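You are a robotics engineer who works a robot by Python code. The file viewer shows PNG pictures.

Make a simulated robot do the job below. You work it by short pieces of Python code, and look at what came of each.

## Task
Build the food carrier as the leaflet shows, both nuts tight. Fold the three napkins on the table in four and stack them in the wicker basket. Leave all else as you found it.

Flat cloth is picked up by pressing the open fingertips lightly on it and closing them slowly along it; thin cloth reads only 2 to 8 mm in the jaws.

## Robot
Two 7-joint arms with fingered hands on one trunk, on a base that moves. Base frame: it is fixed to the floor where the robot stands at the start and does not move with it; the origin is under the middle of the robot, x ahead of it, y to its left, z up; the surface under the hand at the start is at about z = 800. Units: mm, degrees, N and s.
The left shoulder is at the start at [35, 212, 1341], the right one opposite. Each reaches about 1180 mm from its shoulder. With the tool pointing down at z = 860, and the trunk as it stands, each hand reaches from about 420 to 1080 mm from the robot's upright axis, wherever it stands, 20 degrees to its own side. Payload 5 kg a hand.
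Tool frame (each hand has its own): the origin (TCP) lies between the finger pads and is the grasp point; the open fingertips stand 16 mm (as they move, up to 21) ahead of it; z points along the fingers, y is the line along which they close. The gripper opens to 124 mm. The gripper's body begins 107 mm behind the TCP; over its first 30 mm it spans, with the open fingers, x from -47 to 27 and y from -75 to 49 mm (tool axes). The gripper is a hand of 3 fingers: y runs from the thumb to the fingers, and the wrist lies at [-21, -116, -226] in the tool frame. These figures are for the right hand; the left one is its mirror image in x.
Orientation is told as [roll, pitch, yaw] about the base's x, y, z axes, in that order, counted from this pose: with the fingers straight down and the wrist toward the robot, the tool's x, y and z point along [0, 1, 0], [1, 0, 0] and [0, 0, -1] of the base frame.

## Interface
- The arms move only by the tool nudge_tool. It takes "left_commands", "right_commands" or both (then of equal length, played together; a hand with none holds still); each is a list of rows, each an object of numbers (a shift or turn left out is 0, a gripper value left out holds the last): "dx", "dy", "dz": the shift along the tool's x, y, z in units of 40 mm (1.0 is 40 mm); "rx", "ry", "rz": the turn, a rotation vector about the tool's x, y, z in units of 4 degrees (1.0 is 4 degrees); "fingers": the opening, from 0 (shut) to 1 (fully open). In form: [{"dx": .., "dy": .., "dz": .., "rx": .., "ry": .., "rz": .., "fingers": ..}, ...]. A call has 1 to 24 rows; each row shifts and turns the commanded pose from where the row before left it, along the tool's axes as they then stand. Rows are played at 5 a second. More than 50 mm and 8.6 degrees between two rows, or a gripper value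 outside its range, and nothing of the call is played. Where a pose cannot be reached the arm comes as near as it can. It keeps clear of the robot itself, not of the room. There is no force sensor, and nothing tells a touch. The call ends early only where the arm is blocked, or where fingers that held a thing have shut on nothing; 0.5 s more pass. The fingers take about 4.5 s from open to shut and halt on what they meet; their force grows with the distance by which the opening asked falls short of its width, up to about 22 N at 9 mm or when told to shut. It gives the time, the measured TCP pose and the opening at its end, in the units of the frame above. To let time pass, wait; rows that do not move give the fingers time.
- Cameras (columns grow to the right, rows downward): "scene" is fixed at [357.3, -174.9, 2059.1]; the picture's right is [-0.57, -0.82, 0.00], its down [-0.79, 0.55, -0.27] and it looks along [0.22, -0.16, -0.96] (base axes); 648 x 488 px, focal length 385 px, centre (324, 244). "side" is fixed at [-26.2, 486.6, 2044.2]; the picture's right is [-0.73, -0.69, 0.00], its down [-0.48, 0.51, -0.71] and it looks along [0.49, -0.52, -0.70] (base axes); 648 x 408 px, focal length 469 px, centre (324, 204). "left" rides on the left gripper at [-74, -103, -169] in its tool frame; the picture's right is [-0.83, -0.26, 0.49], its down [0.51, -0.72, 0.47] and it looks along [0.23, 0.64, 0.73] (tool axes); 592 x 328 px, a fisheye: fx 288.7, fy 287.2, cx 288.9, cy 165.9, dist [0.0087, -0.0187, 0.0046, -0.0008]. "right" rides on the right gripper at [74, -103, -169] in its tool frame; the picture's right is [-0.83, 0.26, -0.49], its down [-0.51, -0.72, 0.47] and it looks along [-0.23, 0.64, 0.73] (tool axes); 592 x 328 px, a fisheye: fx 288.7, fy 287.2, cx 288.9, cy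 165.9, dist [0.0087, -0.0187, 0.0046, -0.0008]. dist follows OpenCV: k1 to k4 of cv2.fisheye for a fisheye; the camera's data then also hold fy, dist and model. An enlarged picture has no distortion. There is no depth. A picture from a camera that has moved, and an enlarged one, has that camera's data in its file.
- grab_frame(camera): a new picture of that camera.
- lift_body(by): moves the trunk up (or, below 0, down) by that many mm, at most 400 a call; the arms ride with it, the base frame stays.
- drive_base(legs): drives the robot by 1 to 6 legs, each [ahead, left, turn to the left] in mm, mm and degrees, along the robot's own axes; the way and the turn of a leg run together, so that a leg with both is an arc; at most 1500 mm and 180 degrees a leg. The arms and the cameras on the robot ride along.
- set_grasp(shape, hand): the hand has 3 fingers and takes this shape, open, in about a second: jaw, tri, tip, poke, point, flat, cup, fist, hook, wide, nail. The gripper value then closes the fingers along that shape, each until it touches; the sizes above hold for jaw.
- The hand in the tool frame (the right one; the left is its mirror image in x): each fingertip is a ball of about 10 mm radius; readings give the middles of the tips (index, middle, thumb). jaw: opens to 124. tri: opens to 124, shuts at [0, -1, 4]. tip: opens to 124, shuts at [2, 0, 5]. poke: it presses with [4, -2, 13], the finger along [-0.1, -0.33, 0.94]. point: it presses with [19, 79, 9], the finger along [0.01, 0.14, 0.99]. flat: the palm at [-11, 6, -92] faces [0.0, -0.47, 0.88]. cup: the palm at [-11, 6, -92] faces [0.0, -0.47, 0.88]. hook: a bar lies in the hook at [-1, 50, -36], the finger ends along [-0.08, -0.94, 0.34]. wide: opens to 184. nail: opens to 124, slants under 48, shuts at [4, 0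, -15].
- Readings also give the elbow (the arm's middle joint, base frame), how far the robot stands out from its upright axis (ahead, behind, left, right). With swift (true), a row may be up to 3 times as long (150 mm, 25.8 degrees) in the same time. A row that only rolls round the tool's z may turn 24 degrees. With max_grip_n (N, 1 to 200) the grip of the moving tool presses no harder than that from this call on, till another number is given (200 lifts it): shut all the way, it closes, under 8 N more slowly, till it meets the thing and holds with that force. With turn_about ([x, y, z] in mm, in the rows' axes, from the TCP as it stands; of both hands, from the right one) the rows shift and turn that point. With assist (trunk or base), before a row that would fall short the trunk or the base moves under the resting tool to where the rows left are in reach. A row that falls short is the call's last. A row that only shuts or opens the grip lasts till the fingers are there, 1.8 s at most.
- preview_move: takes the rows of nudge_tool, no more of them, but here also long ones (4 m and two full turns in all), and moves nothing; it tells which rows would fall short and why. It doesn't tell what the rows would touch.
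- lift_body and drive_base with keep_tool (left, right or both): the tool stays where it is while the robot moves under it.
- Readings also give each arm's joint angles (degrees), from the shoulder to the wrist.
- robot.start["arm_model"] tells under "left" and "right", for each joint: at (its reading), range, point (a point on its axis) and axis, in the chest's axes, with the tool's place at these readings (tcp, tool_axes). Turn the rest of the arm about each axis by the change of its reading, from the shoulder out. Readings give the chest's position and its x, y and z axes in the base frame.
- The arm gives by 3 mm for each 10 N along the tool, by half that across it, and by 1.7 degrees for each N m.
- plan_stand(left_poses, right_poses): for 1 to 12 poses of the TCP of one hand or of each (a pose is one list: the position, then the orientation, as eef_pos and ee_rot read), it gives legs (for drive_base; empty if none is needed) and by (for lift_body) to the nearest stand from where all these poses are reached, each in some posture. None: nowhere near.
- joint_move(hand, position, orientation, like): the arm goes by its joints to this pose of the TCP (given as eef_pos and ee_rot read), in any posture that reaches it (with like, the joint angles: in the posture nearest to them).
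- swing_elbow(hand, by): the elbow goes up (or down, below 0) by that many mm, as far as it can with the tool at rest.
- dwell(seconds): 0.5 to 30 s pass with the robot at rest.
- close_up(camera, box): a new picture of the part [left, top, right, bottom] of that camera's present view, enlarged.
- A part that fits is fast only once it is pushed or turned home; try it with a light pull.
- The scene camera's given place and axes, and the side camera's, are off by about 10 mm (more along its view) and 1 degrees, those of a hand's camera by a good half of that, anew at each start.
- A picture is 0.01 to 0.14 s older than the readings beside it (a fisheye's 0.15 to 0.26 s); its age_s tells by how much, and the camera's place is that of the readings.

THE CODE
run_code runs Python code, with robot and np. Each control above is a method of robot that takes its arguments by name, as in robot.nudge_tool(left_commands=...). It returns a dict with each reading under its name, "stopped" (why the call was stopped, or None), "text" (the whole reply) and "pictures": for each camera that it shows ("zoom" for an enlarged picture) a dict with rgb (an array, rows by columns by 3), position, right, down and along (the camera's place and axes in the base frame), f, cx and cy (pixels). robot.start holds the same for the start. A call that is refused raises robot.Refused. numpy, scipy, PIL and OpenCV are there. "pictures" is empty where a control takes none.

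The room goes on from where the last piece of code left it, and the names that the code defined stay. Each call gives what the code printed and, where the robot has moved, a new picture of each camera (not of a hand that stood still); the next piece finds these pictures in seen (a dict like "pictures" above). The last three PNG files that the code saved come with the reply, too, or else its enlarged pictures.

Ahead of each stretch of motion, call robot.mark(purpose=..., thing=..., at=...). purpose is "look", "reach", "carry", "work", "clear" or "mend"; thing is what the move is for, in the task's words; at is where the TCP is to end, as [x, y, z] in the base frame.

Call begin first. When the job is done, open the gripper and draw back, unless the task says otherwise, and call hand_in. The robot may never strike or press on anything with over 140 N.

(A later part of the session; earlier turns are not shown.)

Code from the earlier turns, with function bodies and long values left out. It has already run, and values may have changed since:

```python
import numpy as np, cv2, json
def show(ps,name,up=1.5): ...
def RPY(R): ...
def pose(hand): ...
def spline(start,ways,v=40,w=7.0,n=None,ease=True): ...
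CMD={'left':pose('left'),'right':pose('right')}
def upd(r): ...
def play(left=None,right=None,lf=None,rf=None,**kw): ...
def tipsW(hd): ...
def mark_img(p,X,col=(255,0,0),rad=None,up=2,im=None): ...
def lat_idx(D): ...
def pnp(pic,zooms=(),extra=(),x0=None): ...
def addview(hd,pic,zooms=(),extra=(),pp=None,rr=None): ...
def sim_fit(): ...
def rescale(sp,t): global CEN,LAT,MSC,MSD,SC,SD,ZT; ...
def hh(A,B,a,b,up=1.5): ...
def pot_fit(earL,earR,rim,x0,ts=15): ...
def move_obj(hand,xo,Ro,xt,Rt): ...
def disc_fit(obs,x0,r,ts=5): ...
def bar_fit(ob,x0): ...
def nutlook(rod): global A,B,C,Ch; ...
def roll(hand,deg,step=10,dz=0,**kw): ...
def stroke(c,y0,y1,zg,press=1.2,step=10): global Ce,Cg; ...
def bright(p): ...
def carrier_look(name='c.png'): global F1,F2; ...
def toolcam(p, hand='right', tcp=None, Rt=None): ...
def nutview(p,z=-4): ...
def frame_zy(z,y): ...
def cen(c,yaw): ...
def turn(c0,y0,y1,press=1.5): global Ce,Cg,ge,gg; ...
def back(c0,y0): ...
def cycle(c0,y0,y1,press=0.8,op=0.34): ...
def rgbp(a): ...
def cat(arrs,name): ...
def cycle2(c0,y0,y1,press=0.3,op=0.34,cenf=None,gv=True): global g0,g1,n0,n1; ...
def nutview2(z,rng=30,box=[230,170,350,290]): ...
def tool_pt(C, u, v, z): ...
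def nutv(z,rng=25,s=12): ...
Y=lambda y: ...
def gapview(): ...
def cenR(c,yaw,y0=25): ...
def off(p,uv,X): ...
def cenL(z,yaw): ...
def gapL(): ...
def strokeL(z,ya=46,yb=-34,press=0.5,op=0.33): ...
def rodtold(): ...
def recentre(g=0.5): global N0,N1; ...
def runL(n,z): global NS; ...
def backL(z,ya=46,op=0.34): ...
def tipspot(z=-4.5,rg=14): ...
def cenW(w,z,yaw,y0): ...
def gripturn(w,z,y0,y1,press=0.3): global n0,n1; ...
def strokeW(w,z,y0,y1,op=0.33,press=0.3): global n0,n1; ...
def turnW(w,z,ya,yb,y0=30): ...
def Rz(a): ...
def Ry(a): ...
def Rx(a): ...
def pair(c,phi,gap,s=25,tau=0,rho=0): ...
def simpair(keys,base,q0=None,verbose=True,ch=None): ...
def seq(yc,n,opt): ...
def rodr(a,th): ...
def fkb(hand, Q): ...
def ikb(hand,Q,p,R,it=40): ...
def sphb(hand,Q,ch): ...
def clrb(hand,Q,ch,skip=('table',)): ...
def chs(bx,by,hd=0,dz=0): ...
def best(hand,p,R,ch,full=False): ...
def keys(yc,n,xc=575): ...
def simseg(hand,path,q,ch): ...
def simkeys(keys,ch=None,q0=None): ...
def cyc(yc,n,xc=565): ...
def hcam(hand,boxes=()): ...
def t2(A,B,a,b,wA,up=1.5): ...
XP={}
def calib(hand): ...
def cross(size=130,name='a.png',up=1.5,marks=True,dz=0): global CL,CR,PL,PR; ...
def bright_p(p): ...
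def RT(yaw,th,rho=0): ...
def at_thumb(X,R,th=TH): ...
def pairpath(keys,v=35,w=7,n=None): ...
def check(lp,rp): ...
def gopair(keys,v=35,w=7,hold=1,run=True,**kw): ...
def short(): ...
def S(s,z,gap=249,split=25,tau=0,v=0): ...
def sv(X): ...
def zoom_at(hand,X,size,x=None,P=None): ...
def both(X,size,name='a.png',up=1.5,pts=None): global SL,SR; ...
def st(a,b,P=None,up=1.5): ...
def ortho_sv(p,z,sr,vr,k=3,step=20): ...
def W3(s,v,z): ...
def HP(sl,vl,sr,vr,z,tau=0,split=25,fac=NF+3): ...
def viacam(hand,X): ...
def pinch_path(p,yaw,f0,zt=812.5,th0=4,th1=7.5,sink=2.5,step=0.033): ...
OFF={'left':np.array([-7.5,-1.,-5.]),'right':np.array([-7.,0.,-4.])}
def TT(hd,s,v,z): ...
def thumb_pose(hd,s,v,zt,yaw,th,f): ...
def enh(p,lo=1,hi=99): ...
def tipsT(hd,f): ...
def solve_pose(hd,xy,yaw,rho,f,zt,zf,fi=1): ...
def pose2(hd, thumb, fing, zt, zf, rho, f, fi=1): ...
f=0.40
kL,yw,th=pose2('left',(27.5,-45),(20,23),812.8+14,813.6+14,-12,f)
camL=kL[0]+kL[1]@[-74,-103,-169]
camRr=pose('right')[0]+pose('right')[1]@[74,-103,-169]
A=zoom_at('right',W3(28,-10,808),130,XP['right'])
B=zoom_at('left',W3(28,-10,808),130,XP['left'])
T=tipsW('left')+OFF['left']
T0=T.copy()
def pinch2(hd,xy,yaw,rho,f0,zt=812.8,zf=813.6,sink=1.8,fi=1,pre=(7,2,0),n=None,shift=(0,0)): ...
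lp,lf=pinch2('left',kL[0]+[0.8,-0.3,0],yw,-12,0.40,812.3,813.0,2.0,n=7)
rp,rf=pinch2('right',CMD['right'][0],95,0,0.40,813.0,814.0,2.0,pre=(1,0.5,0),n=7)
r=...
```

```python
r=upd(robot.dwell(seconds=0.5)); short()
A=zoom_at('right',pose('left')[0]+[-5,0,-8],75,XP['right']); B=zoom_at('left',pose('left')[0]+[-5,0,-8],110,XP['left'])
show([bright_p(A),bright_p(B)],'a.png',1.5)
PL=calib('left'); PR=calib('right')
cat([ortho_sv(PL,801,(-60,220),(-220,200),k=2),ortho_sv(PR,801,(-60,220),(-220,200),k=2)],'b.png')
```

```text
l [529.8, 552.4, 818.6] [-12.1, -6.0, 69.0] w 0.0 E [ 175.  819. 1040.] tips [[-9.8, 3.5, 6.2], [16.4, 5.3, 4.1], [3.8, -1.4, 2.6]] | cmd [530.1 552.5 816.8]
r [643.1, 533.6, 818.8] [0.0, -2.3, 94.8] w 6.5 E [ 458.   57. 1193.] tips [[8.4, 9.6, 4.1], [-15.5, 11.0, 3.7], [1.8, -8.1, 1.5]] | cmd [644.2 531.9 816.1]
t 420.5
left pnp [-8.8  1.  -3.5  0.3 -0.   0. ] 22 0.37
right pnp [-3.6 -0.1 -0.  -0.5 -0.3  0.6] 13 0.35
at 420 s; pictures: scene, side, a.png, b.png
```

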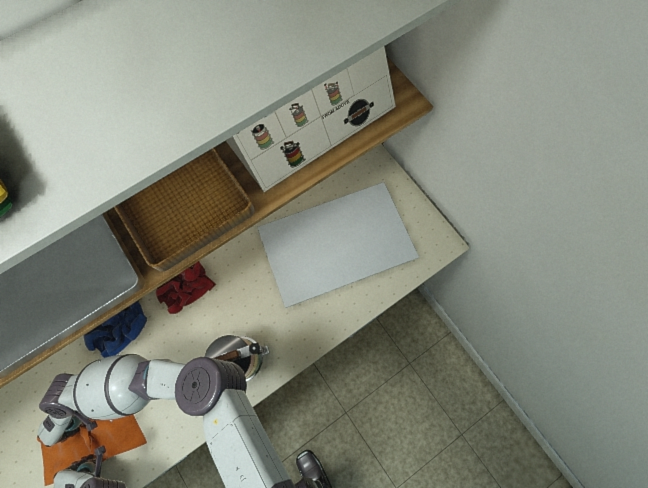

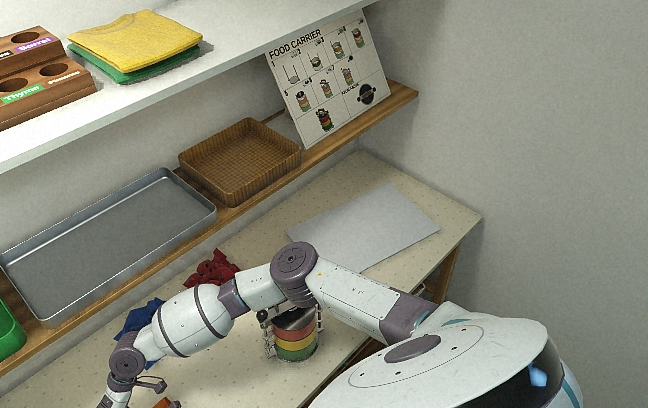

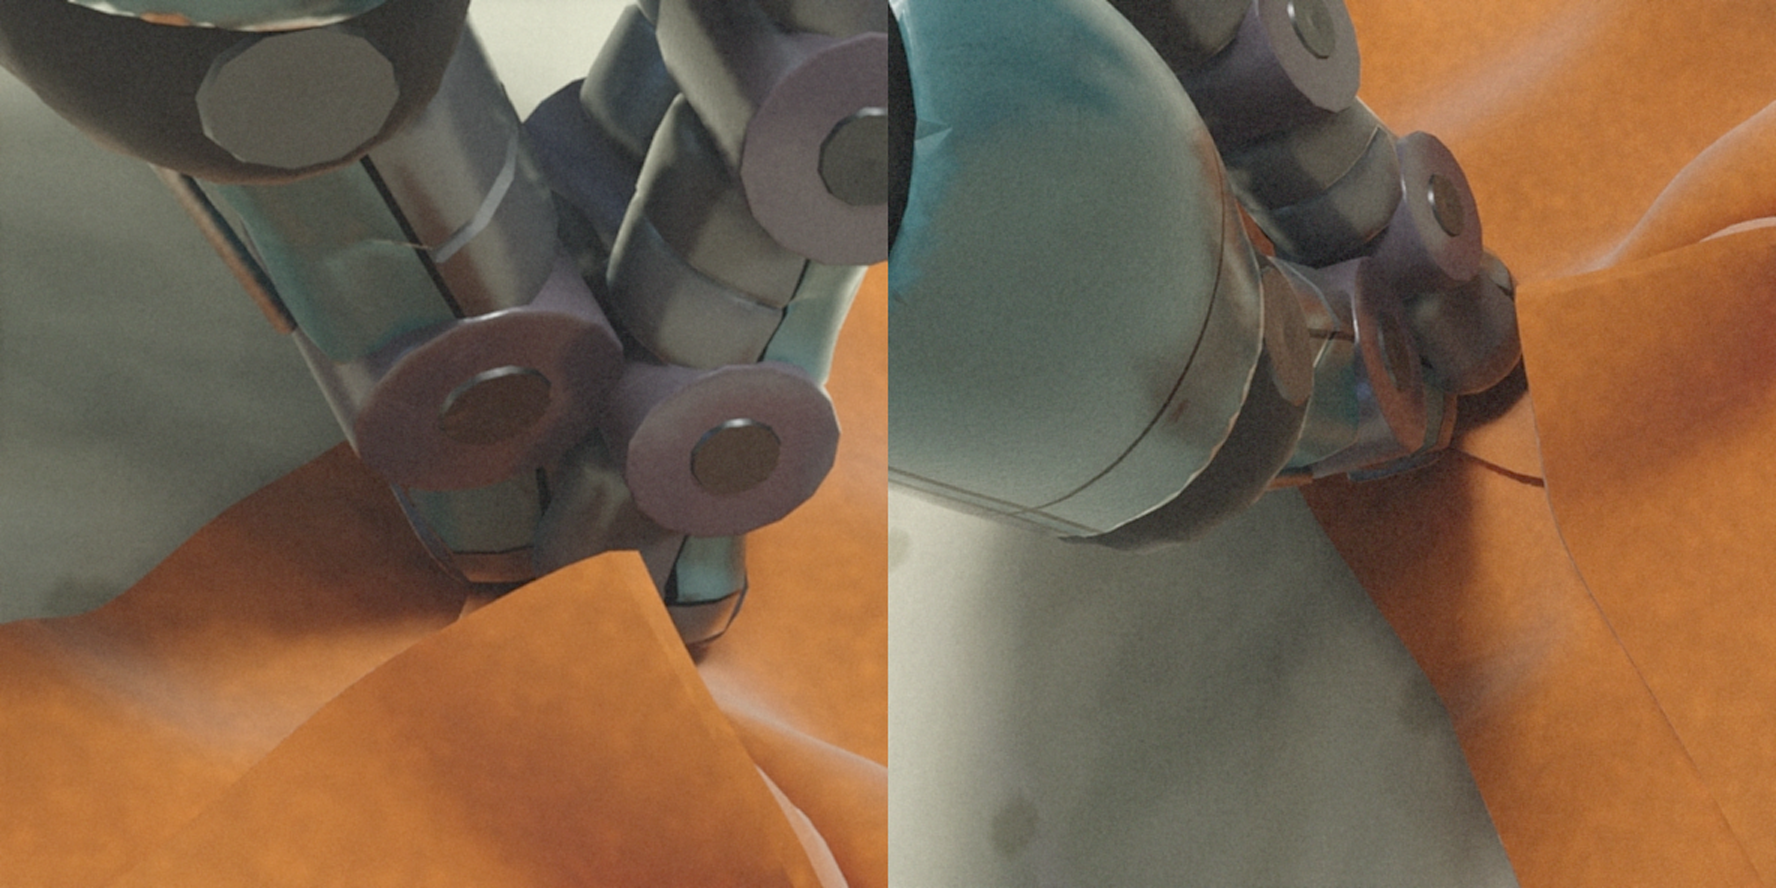

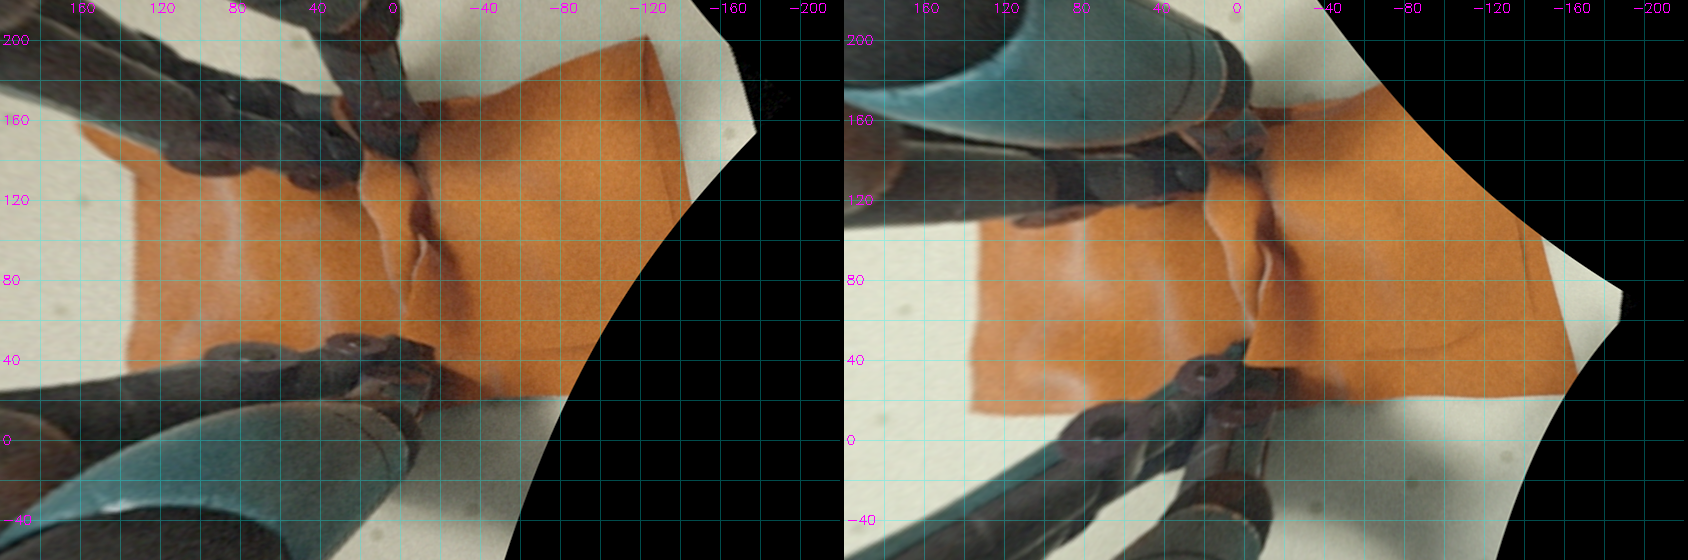

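```python
kL,yw,th=pose2('left',(29,-48),(21,24),812.8+12,815+12,-10,0.42)
k0=(CMD['left'][0]+[0,0,12],CMD['left'][1])
lp=[(CMD['left'][0]+[0,0,6],CMD['left'][1]),k0]+spline(k0,[kL],n=5)
robot.mark(purpose='mend',thing='orange napkin',at=kL[0].tolist())
r=play(left=lp+[kL]*3,lf=[None,0.42]); short(); print(r['stopped'])
PL=calib('left'); PR=calib('right')
A=zoom_at('right',W3(28,-10,808),130,XP['right']); B=zoom_at('left',W3(28,-10,808),130,XP['left'])
T=tipsW('left')+OFF['left']; T0=T.copy(); T0[:,2]=802
show([mark_img(bright_p(A),T0,(0,255,0),im=mark_img(bright_p(A),T,rad=10,up=1.5),up=1.5),mark_img(bright_p(B),T0,(0,255,0),im=mark_img(bright_p(B),T,rad=10,up=1.5),up=1.5)],'a.png',1)
cat([ortho_sv(enh(A),802,(0,80),(-90,60),k=6,step=10),ortho_sv(enh(B),802,(0,80),(-90,60),k=6,step=10)],'b.png')
print([sv(t) for t in T])
```

```text
l [530.0, 550.5, 831.7] [-10.2, -4.4, 69.2] w 51.3 E [ 181.  817. 1042.] tips [[-8.2, 36.2, 5.1], [15.9, 35.5, 3.6], [0.0, -36.8, 4.4]] | cmd [530.3 550.6 831.8]
r [643.2, 533.7, 818.8] [0.0, -2.3, 94.8] w 6.5 E [ 458.   57. 1193.] tips [[8.4, 9.6, 4.1], [-15.5, 11.0, 3.7], [1.8, -8.1, 1.5]] | cmd [644.2 531.9 816.1]
t 422.5
None
left pnp [-8.5  0.6 -3.5  0.3  0.   0.1] 19 0.45
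right pnp [-3.6 -0.1 -0.1 -0.5 -0.3  0.6] 11 0.53
[array([ 44.2,  23.6, 825.9]), array([ 20.3,  25.5, 823.1]), array([ 28.7, -48. , 819.6])]
at 423 s; pictures: scene, left, side, a.png, b.png
```

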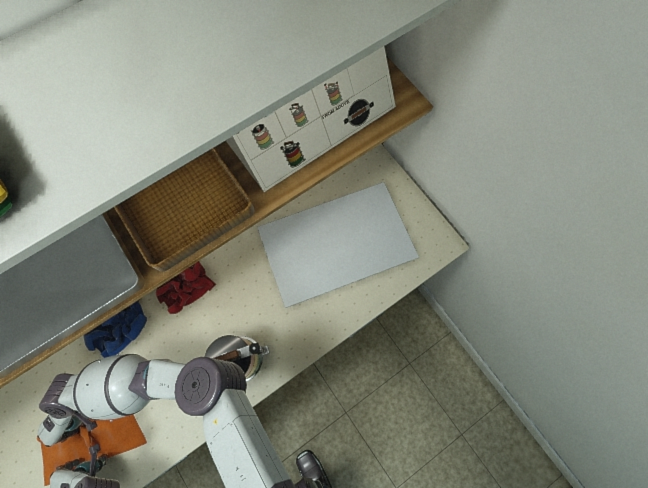

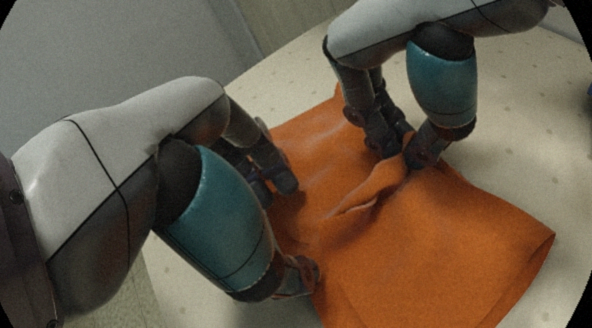

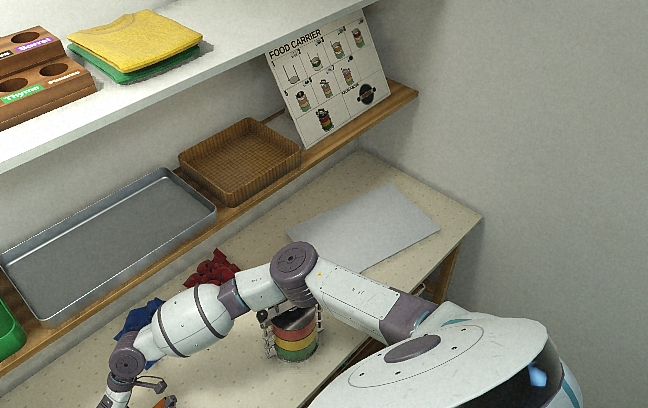

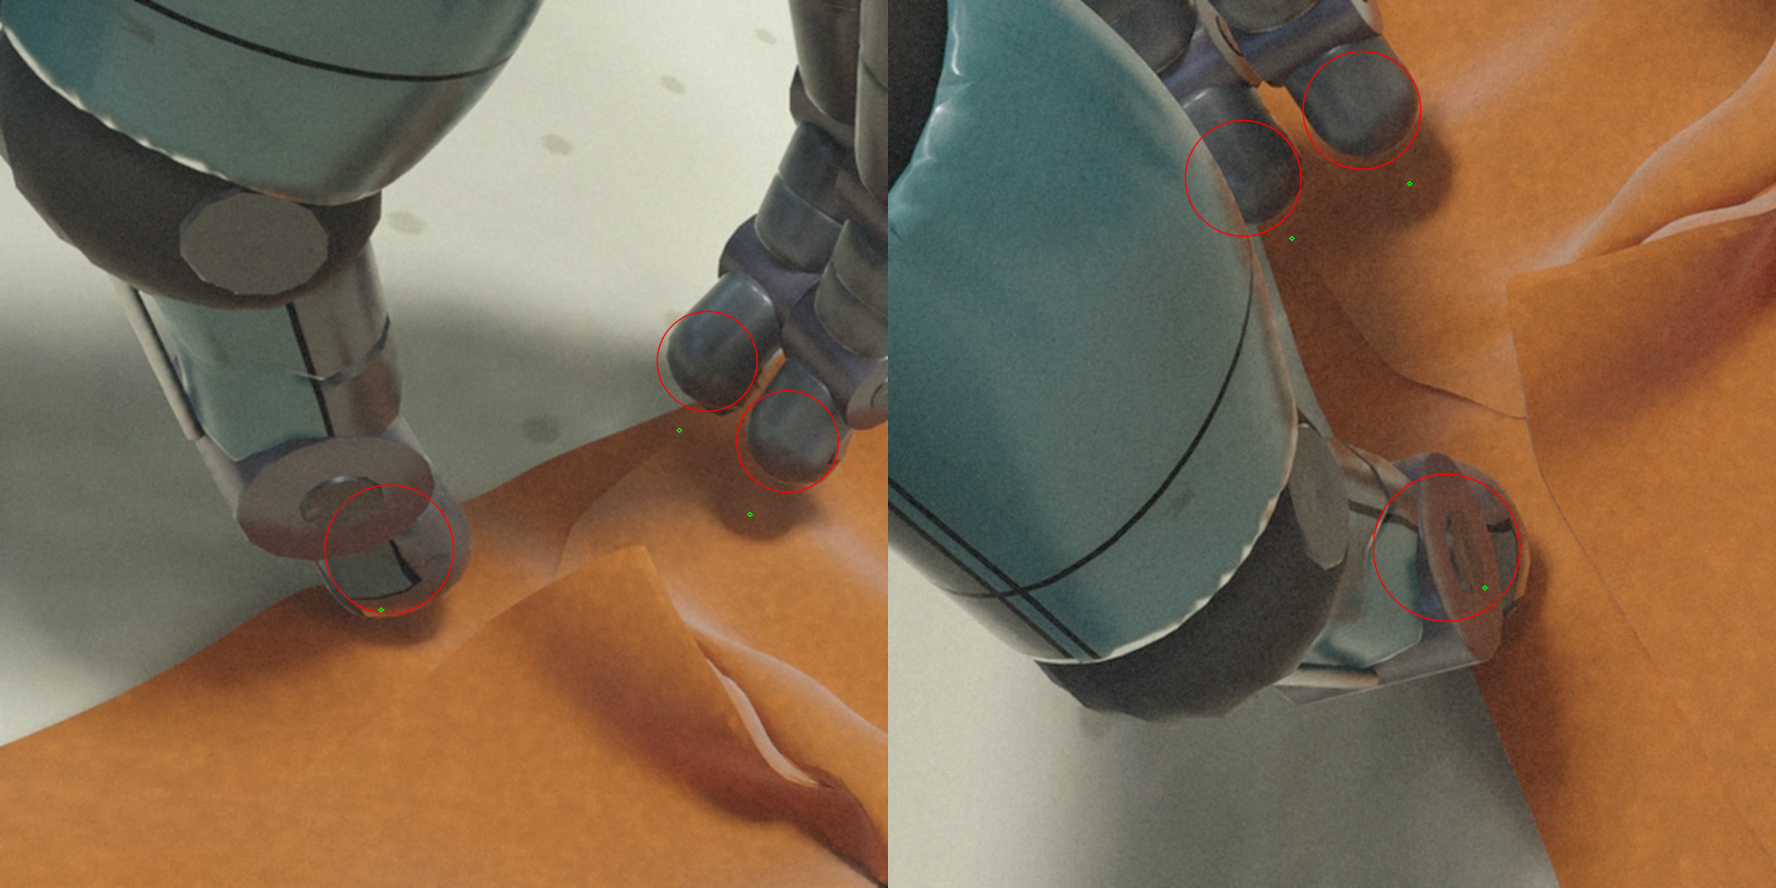

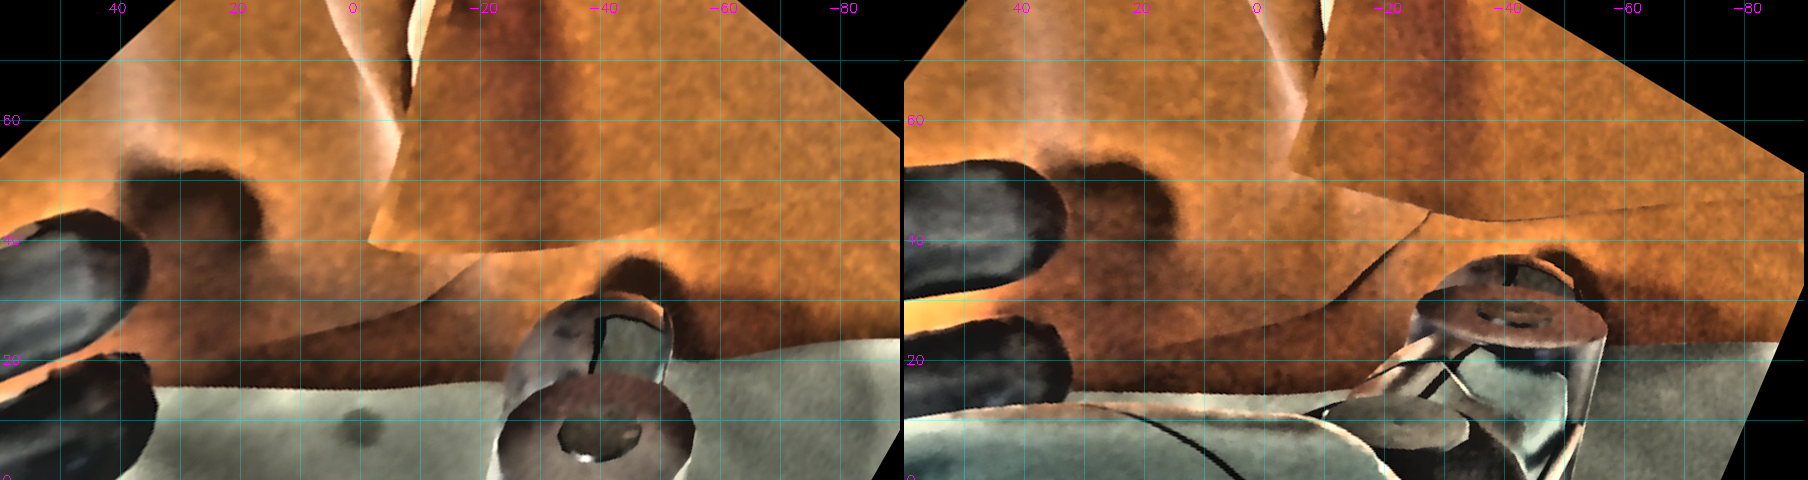

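```python
d=(CMD['left'][1]@[0,1,0])[:2]; d/=np.linalg.norm(d)
lp,lf=pinch2('left',kL[0]+[1.5,0,0],yw,-10,0.42,809.6,812.6,1.8,pre=(8,3,0,0),n=9,shift=d*11)
LP,LF=lp,lf
robot.mark(purpose='reach',thing='orange napkin',at=lp[-1][0].tolist())
r=play(left=lp[:11],lf=lf[:11]); short(); print(r['stopped'])
A=zoom_at('right',W3(28,-10,808),130,XP['right']); B=zoom_at('left',W3(28,-10,808),130,XP['left'])
show([bright_p(A),bright_p(B)],'a.png',1.5)
```

```text
l [533.7, 558.1, 818.3] [-10.1, -6.9, 69.3] w 26.2 E [ 182.  815. 1040.] tips [[-8.0, 20.2, 4.3], [16.3, 23.1, 3.7], [-0.7, -19.7, 1.9]] | cmd [534.9 558.6 815.6]
r [643.1, 533.5, 818.8] [0.0, -2.4, 94.8] w 6.5 E [ 458.   57. 1193.] tips [[8.4, 9.6, 4.1], [-15.5, 11.0, 3.7], [1.8, -8.1, 1.5]] | cmd [644.2 531.9 816.1]
t 425.2
None
at 425 s; pictures: scene, left, side, a.png
```

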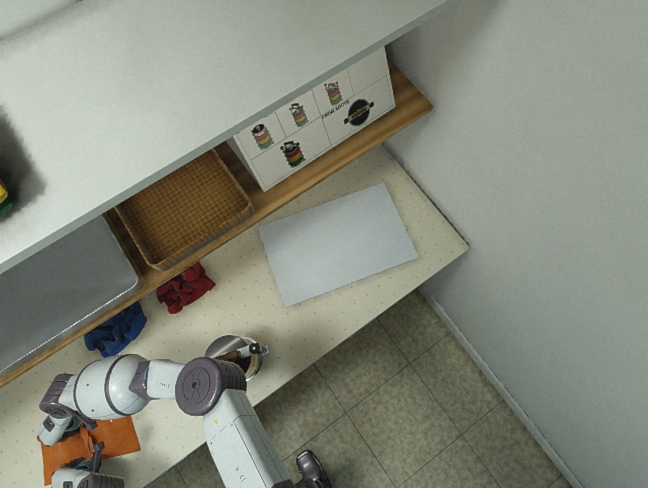

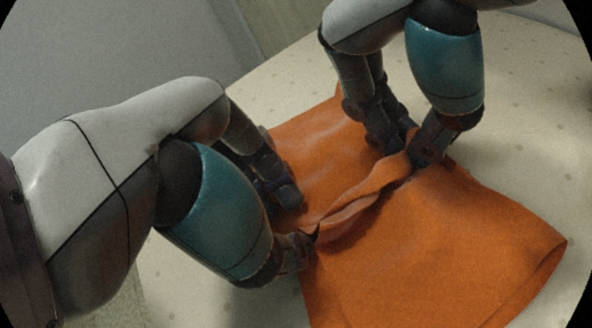

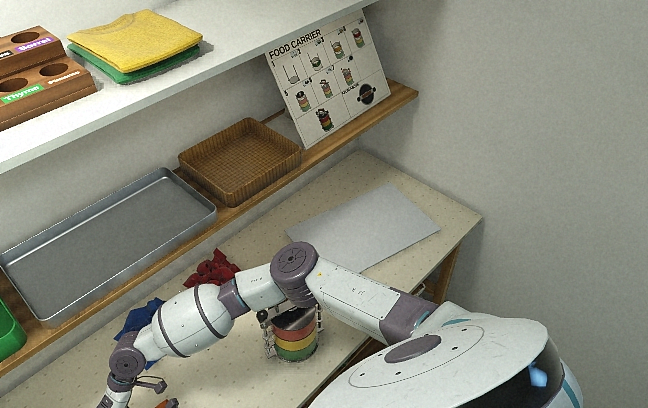

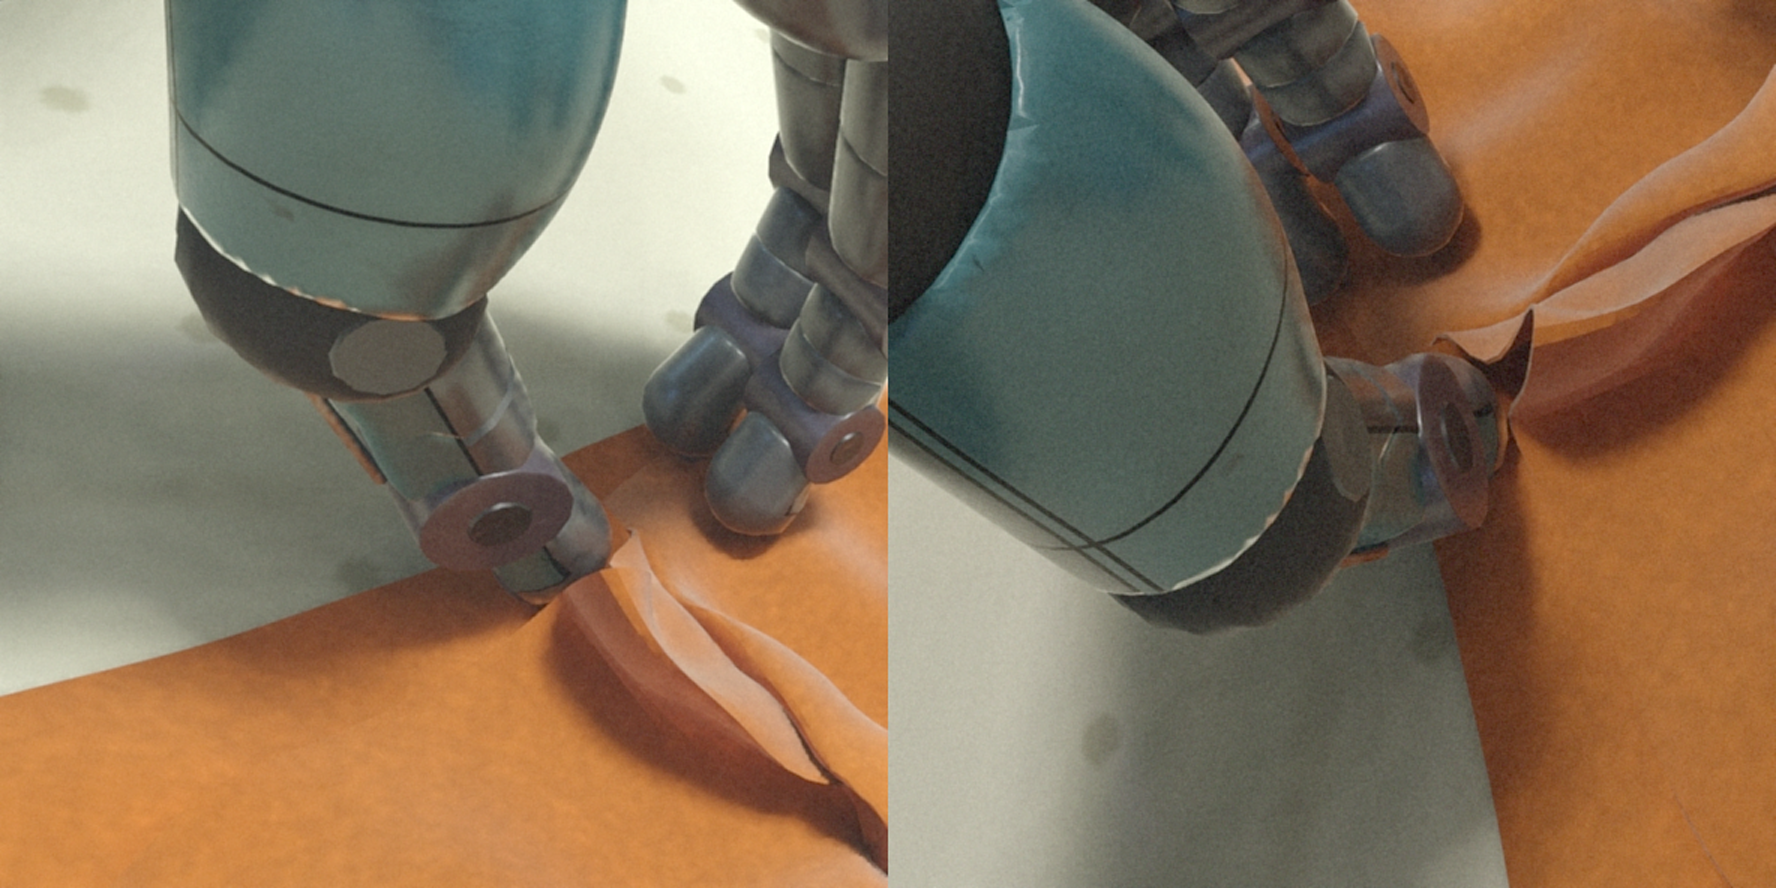

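```python
PL=calib('left'); PR=calib('right')
cat([ortho_sv(PL,801,(-60,220),(-220,200),k=2),ortho_sv(PR,801,(-60,220),(-220,200),k=2)],'b.png')
A=zoom_at('right',W3(30,0,806),70,XP['right']); B=zoom_at('left',W3(38,-3,808),70,XP['left'])
show([bright_p(A),bright_p(B)],'a.png',1.5)
print([sv(t+OFF['left']) for t in tipsW('left')])
```

```text
left pnp [-8.8  0.4 -3.4  0.4 -0.   0.1] 19 0.49
right pnp [-3.7 -0.2 -0.1 -0.5 -0.3  0.5] 10 0.31
[array([ 43.8,  16. , 812.9]), array([ 20.2,  21.7, 809.6]), array([ 32.3, -22.8, 809.2])]
at 425 s; pictures: b.png, a.png
```

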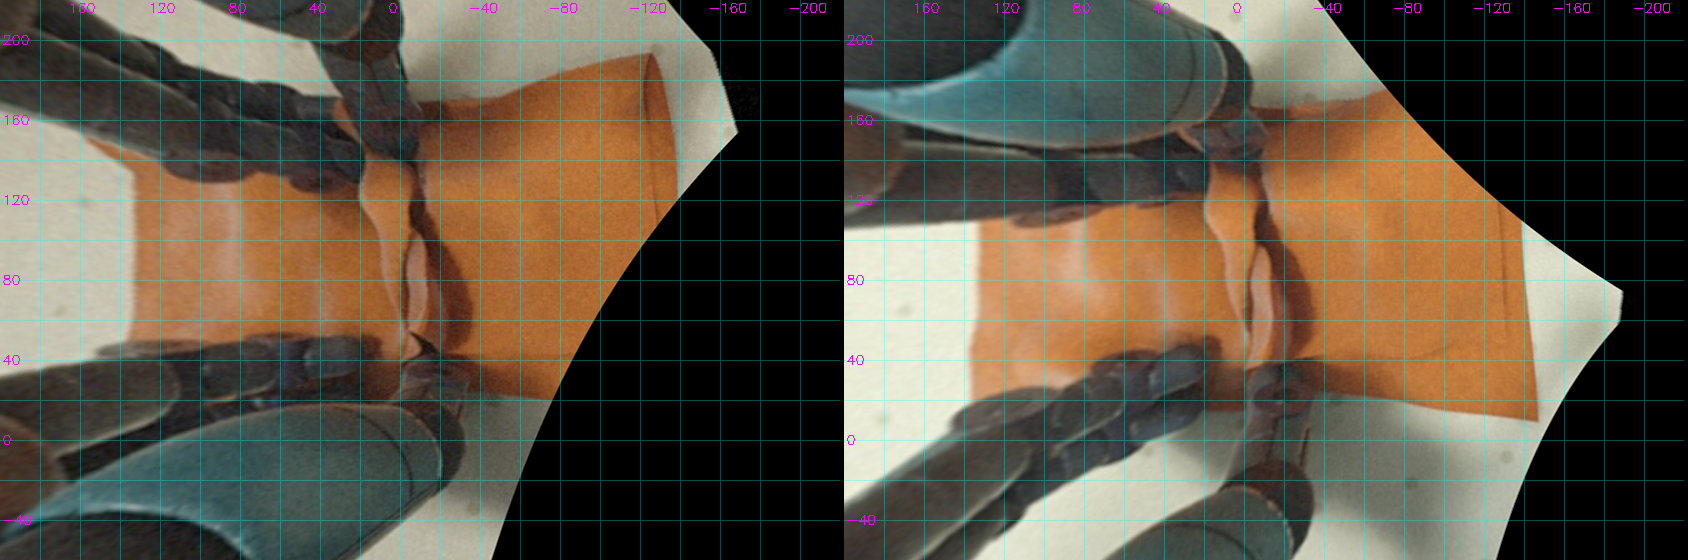

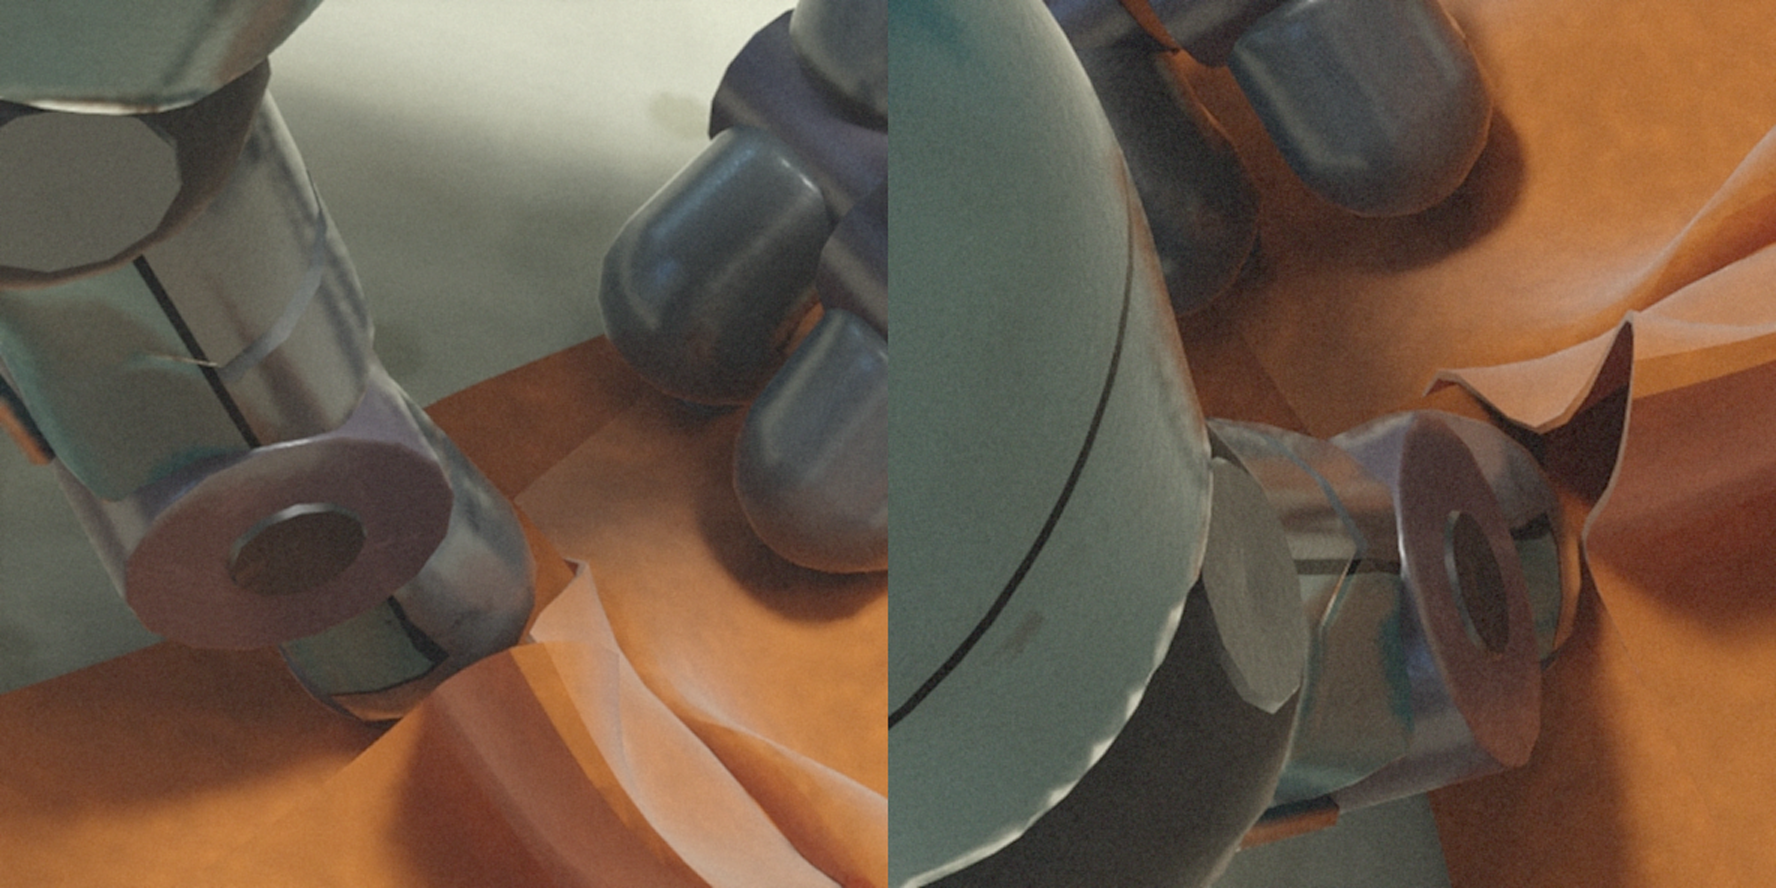

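```python
p,R=LP[-1]; k1=(p+np.r_[d*3,0],R)
r=play(left=LP[11:13]+[k1]*4,lf=LF[11:13]+[0.0]); short(); print(r['stopped'])
r=upd(robot.dwell(seconds=0.5)); short()
A=zoom_at('right',pose('left')[0]+[-5,0,-5],90,XP['right']); B=zoom_at('left',pose('left')[0]+[-5,0,-8],110,XP['left'])
show([bright_p(A),bright_p(B)],'a.png',1.5)
```

```text
l [536.0, 564.3, 816.2] [-10.1, -8.4, 69.4] w 11.2 E [ 182.  816. 1041.] tips [[-8.8, 9.8, 3.7], [15.3, 11.0, 3.2], [-0.3, -6.4, 0.1]] | cmd [536.8 563.7 815.2]
r [643.2, 533.6, 818.8] [0.0, -2.3, 94.8] w 6.5 E [ 459.   57. 1193.] tips [[8.4, 9.6, 4.1], [-15.5, 11.0, 3.7], [1.8, -8.1, 1.5]] | cmd [644.2 531.9 816.1]
t 427.0
None
l [536.0, 564.2, 815.8] [-10.1, -8.3, 69.3] w 5.4 E [ 182.  816. 1040.] tips [[-8.7, 8.5, 4.5], [15.2, 7.4, 1.4], [-0.1, -2.9, -0.6]] | cmd [536.8 563.7 815.2]
r [643.1, 533.6, 818.8] [0.0, -2.3, 94.8] w 6.5 E [ 459.   57. 1193.] tips [[8.4, 9.6, 4.1], [-15.5, 11.0, 3.7], [1.8, -8.1, 1.5]] | cmd [644.2 531.9 816.1]
t 427.9
at 428 s; pictures: scene, left, side, a.png
```

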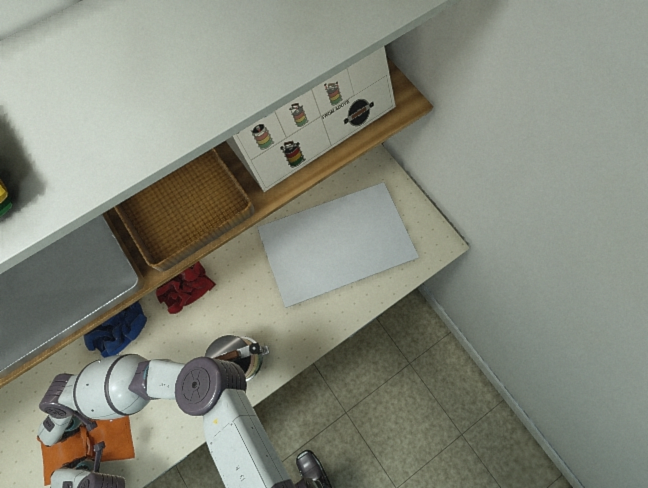

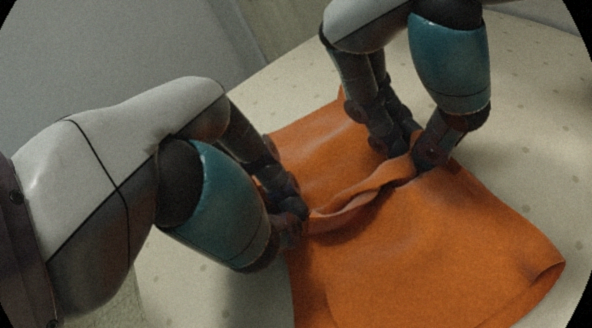

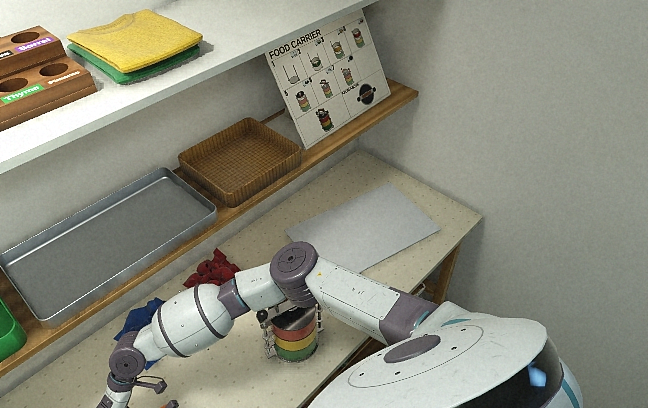

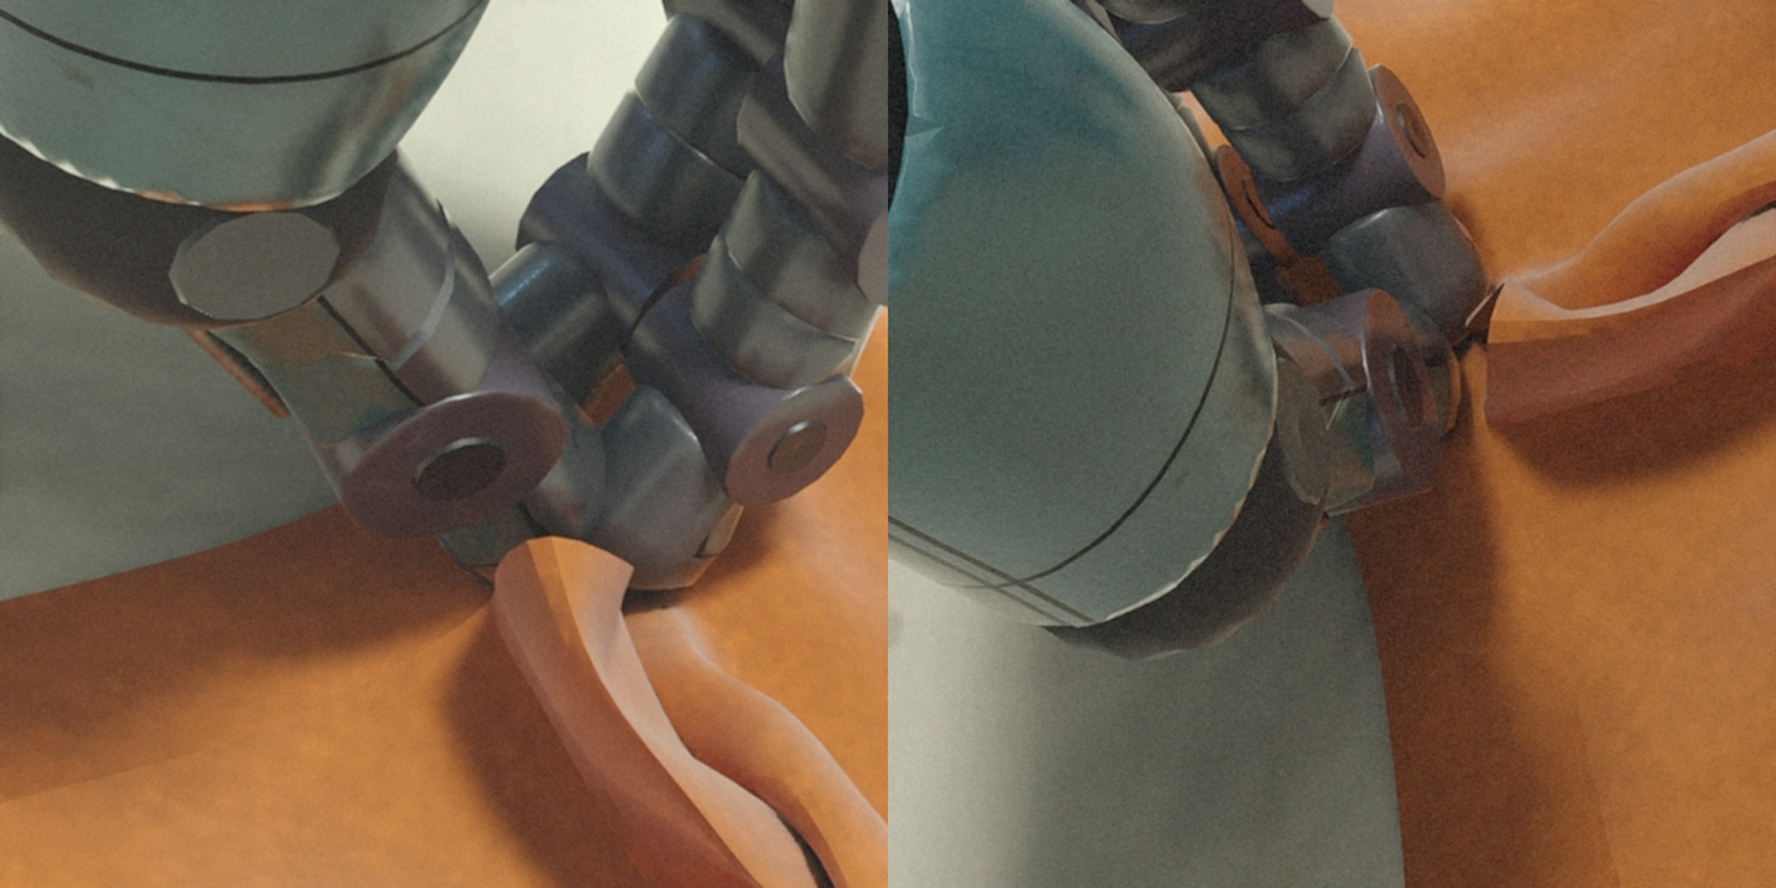

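```python
l1=(CMD['left'][0]+[0,0,30],CMD['left'][1]); r1=(CMD['right'][0]+[0,0,30],CMD['right'][1])
robot.mark(purpose='carry',thing='orange napkin',at=l1[0].tolist())
r=play(left=spline(CMD['left'],[l1],v=8)+[l1],right=spline(CMD['right'],[r1],v=8)+[r1]); short(); print(r['stopped'])
cross(170,marks=False,dz=-15)
```

```text
STOPPED: stopped in row 6 (left hand): the held thing left the tool; the commanded pose is now the measured one
clock: 429.5
left_eef_pos: [536.5, 564.7, 844.9]
left_ee_rot: [-10.1, -8.3, 69.4]
left_width: 0.0
left_shape: jaw
left_fingertips: [[-9.2, 6.9, 4.9], [15.6, 4.4, 2.6], [-0.8, -4.6, 1.9]]
left_joint angles: [44.9, 47.6, -58.9, 120.3, 5.9, -112.0, 123.0]
left_elbow: [187.0, 821.1, 1050.1]
right_eef_pos: [643.7, 532.8, 845.2]
right_ee_rot: [0.1, -2.2, 94.8]
right_width: 5.1
right_shape: jaw
right_fingertips: [[6.7, 10.1, 4.0], [-15.0, 8.8, 2.9], [0.0, -8.4, 2.1]]
right_joint angles: [90.9, 6.0, -103.3, 67.4, 111.8, -39.9, -48.0]
right_elbow: [465.0, 50.0, 1214.1]
left joints allow a turn about the tool's z of: [120.0, -30.0]
right joints allow a turn about the tool's z of: [20.0, -70.0]
trunk travel left (down, up): [-525.0, 39.0]
robot x, y, heading: [-34.8, 274.2, 0.2]
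stands out: [780.0, 260.0, 630.0, 320.0]
chest position: [-17.2, 276.2, 1346.3]
chest axes: [[0.9643, 0.0015, -0.2647], [-0.0015, 1.0, 0.0], [0.2646, 0.0004, 0.9643]]
stopped in row 6 (left hand): the held thing left the tool; the commanded pose is now the measured one
l [536.5, 564.7, 844.9] [-10.1, -8.3, 69.4] w 0.0 E [ 187.  821. 1050.] tips [[-9.2, 6.9, 4.9], [15.6, 4.4, 2.6], [-0.8, -4.6, 1.9]] | cmd [536.5 564.7 844.9]
r [643.7, 532.8, 845.2] [0.1, -2.2, 94.8] w 5.1 E [ 465.   50. 1214.] tips [[6.7, 10.1, 4.0], [-15.0, 8.8, 2.9], [0.0, -8.4, 2.1]] | cmd [643.7 532.8 845.2]
t 429.5
stopped in row 6 (left hand): the held thing left the tool; the commanded pose is now the measured one
left pnp [-8.8 -0.  -2.9  0.3 -0.1  0.1] 24 0.44
right pnp [-3.9 -0.2 -0.2 -0.5 -0.4  0.6] 15 0.54
at 429 s; pictures: scene, right, left, side, a.png
```

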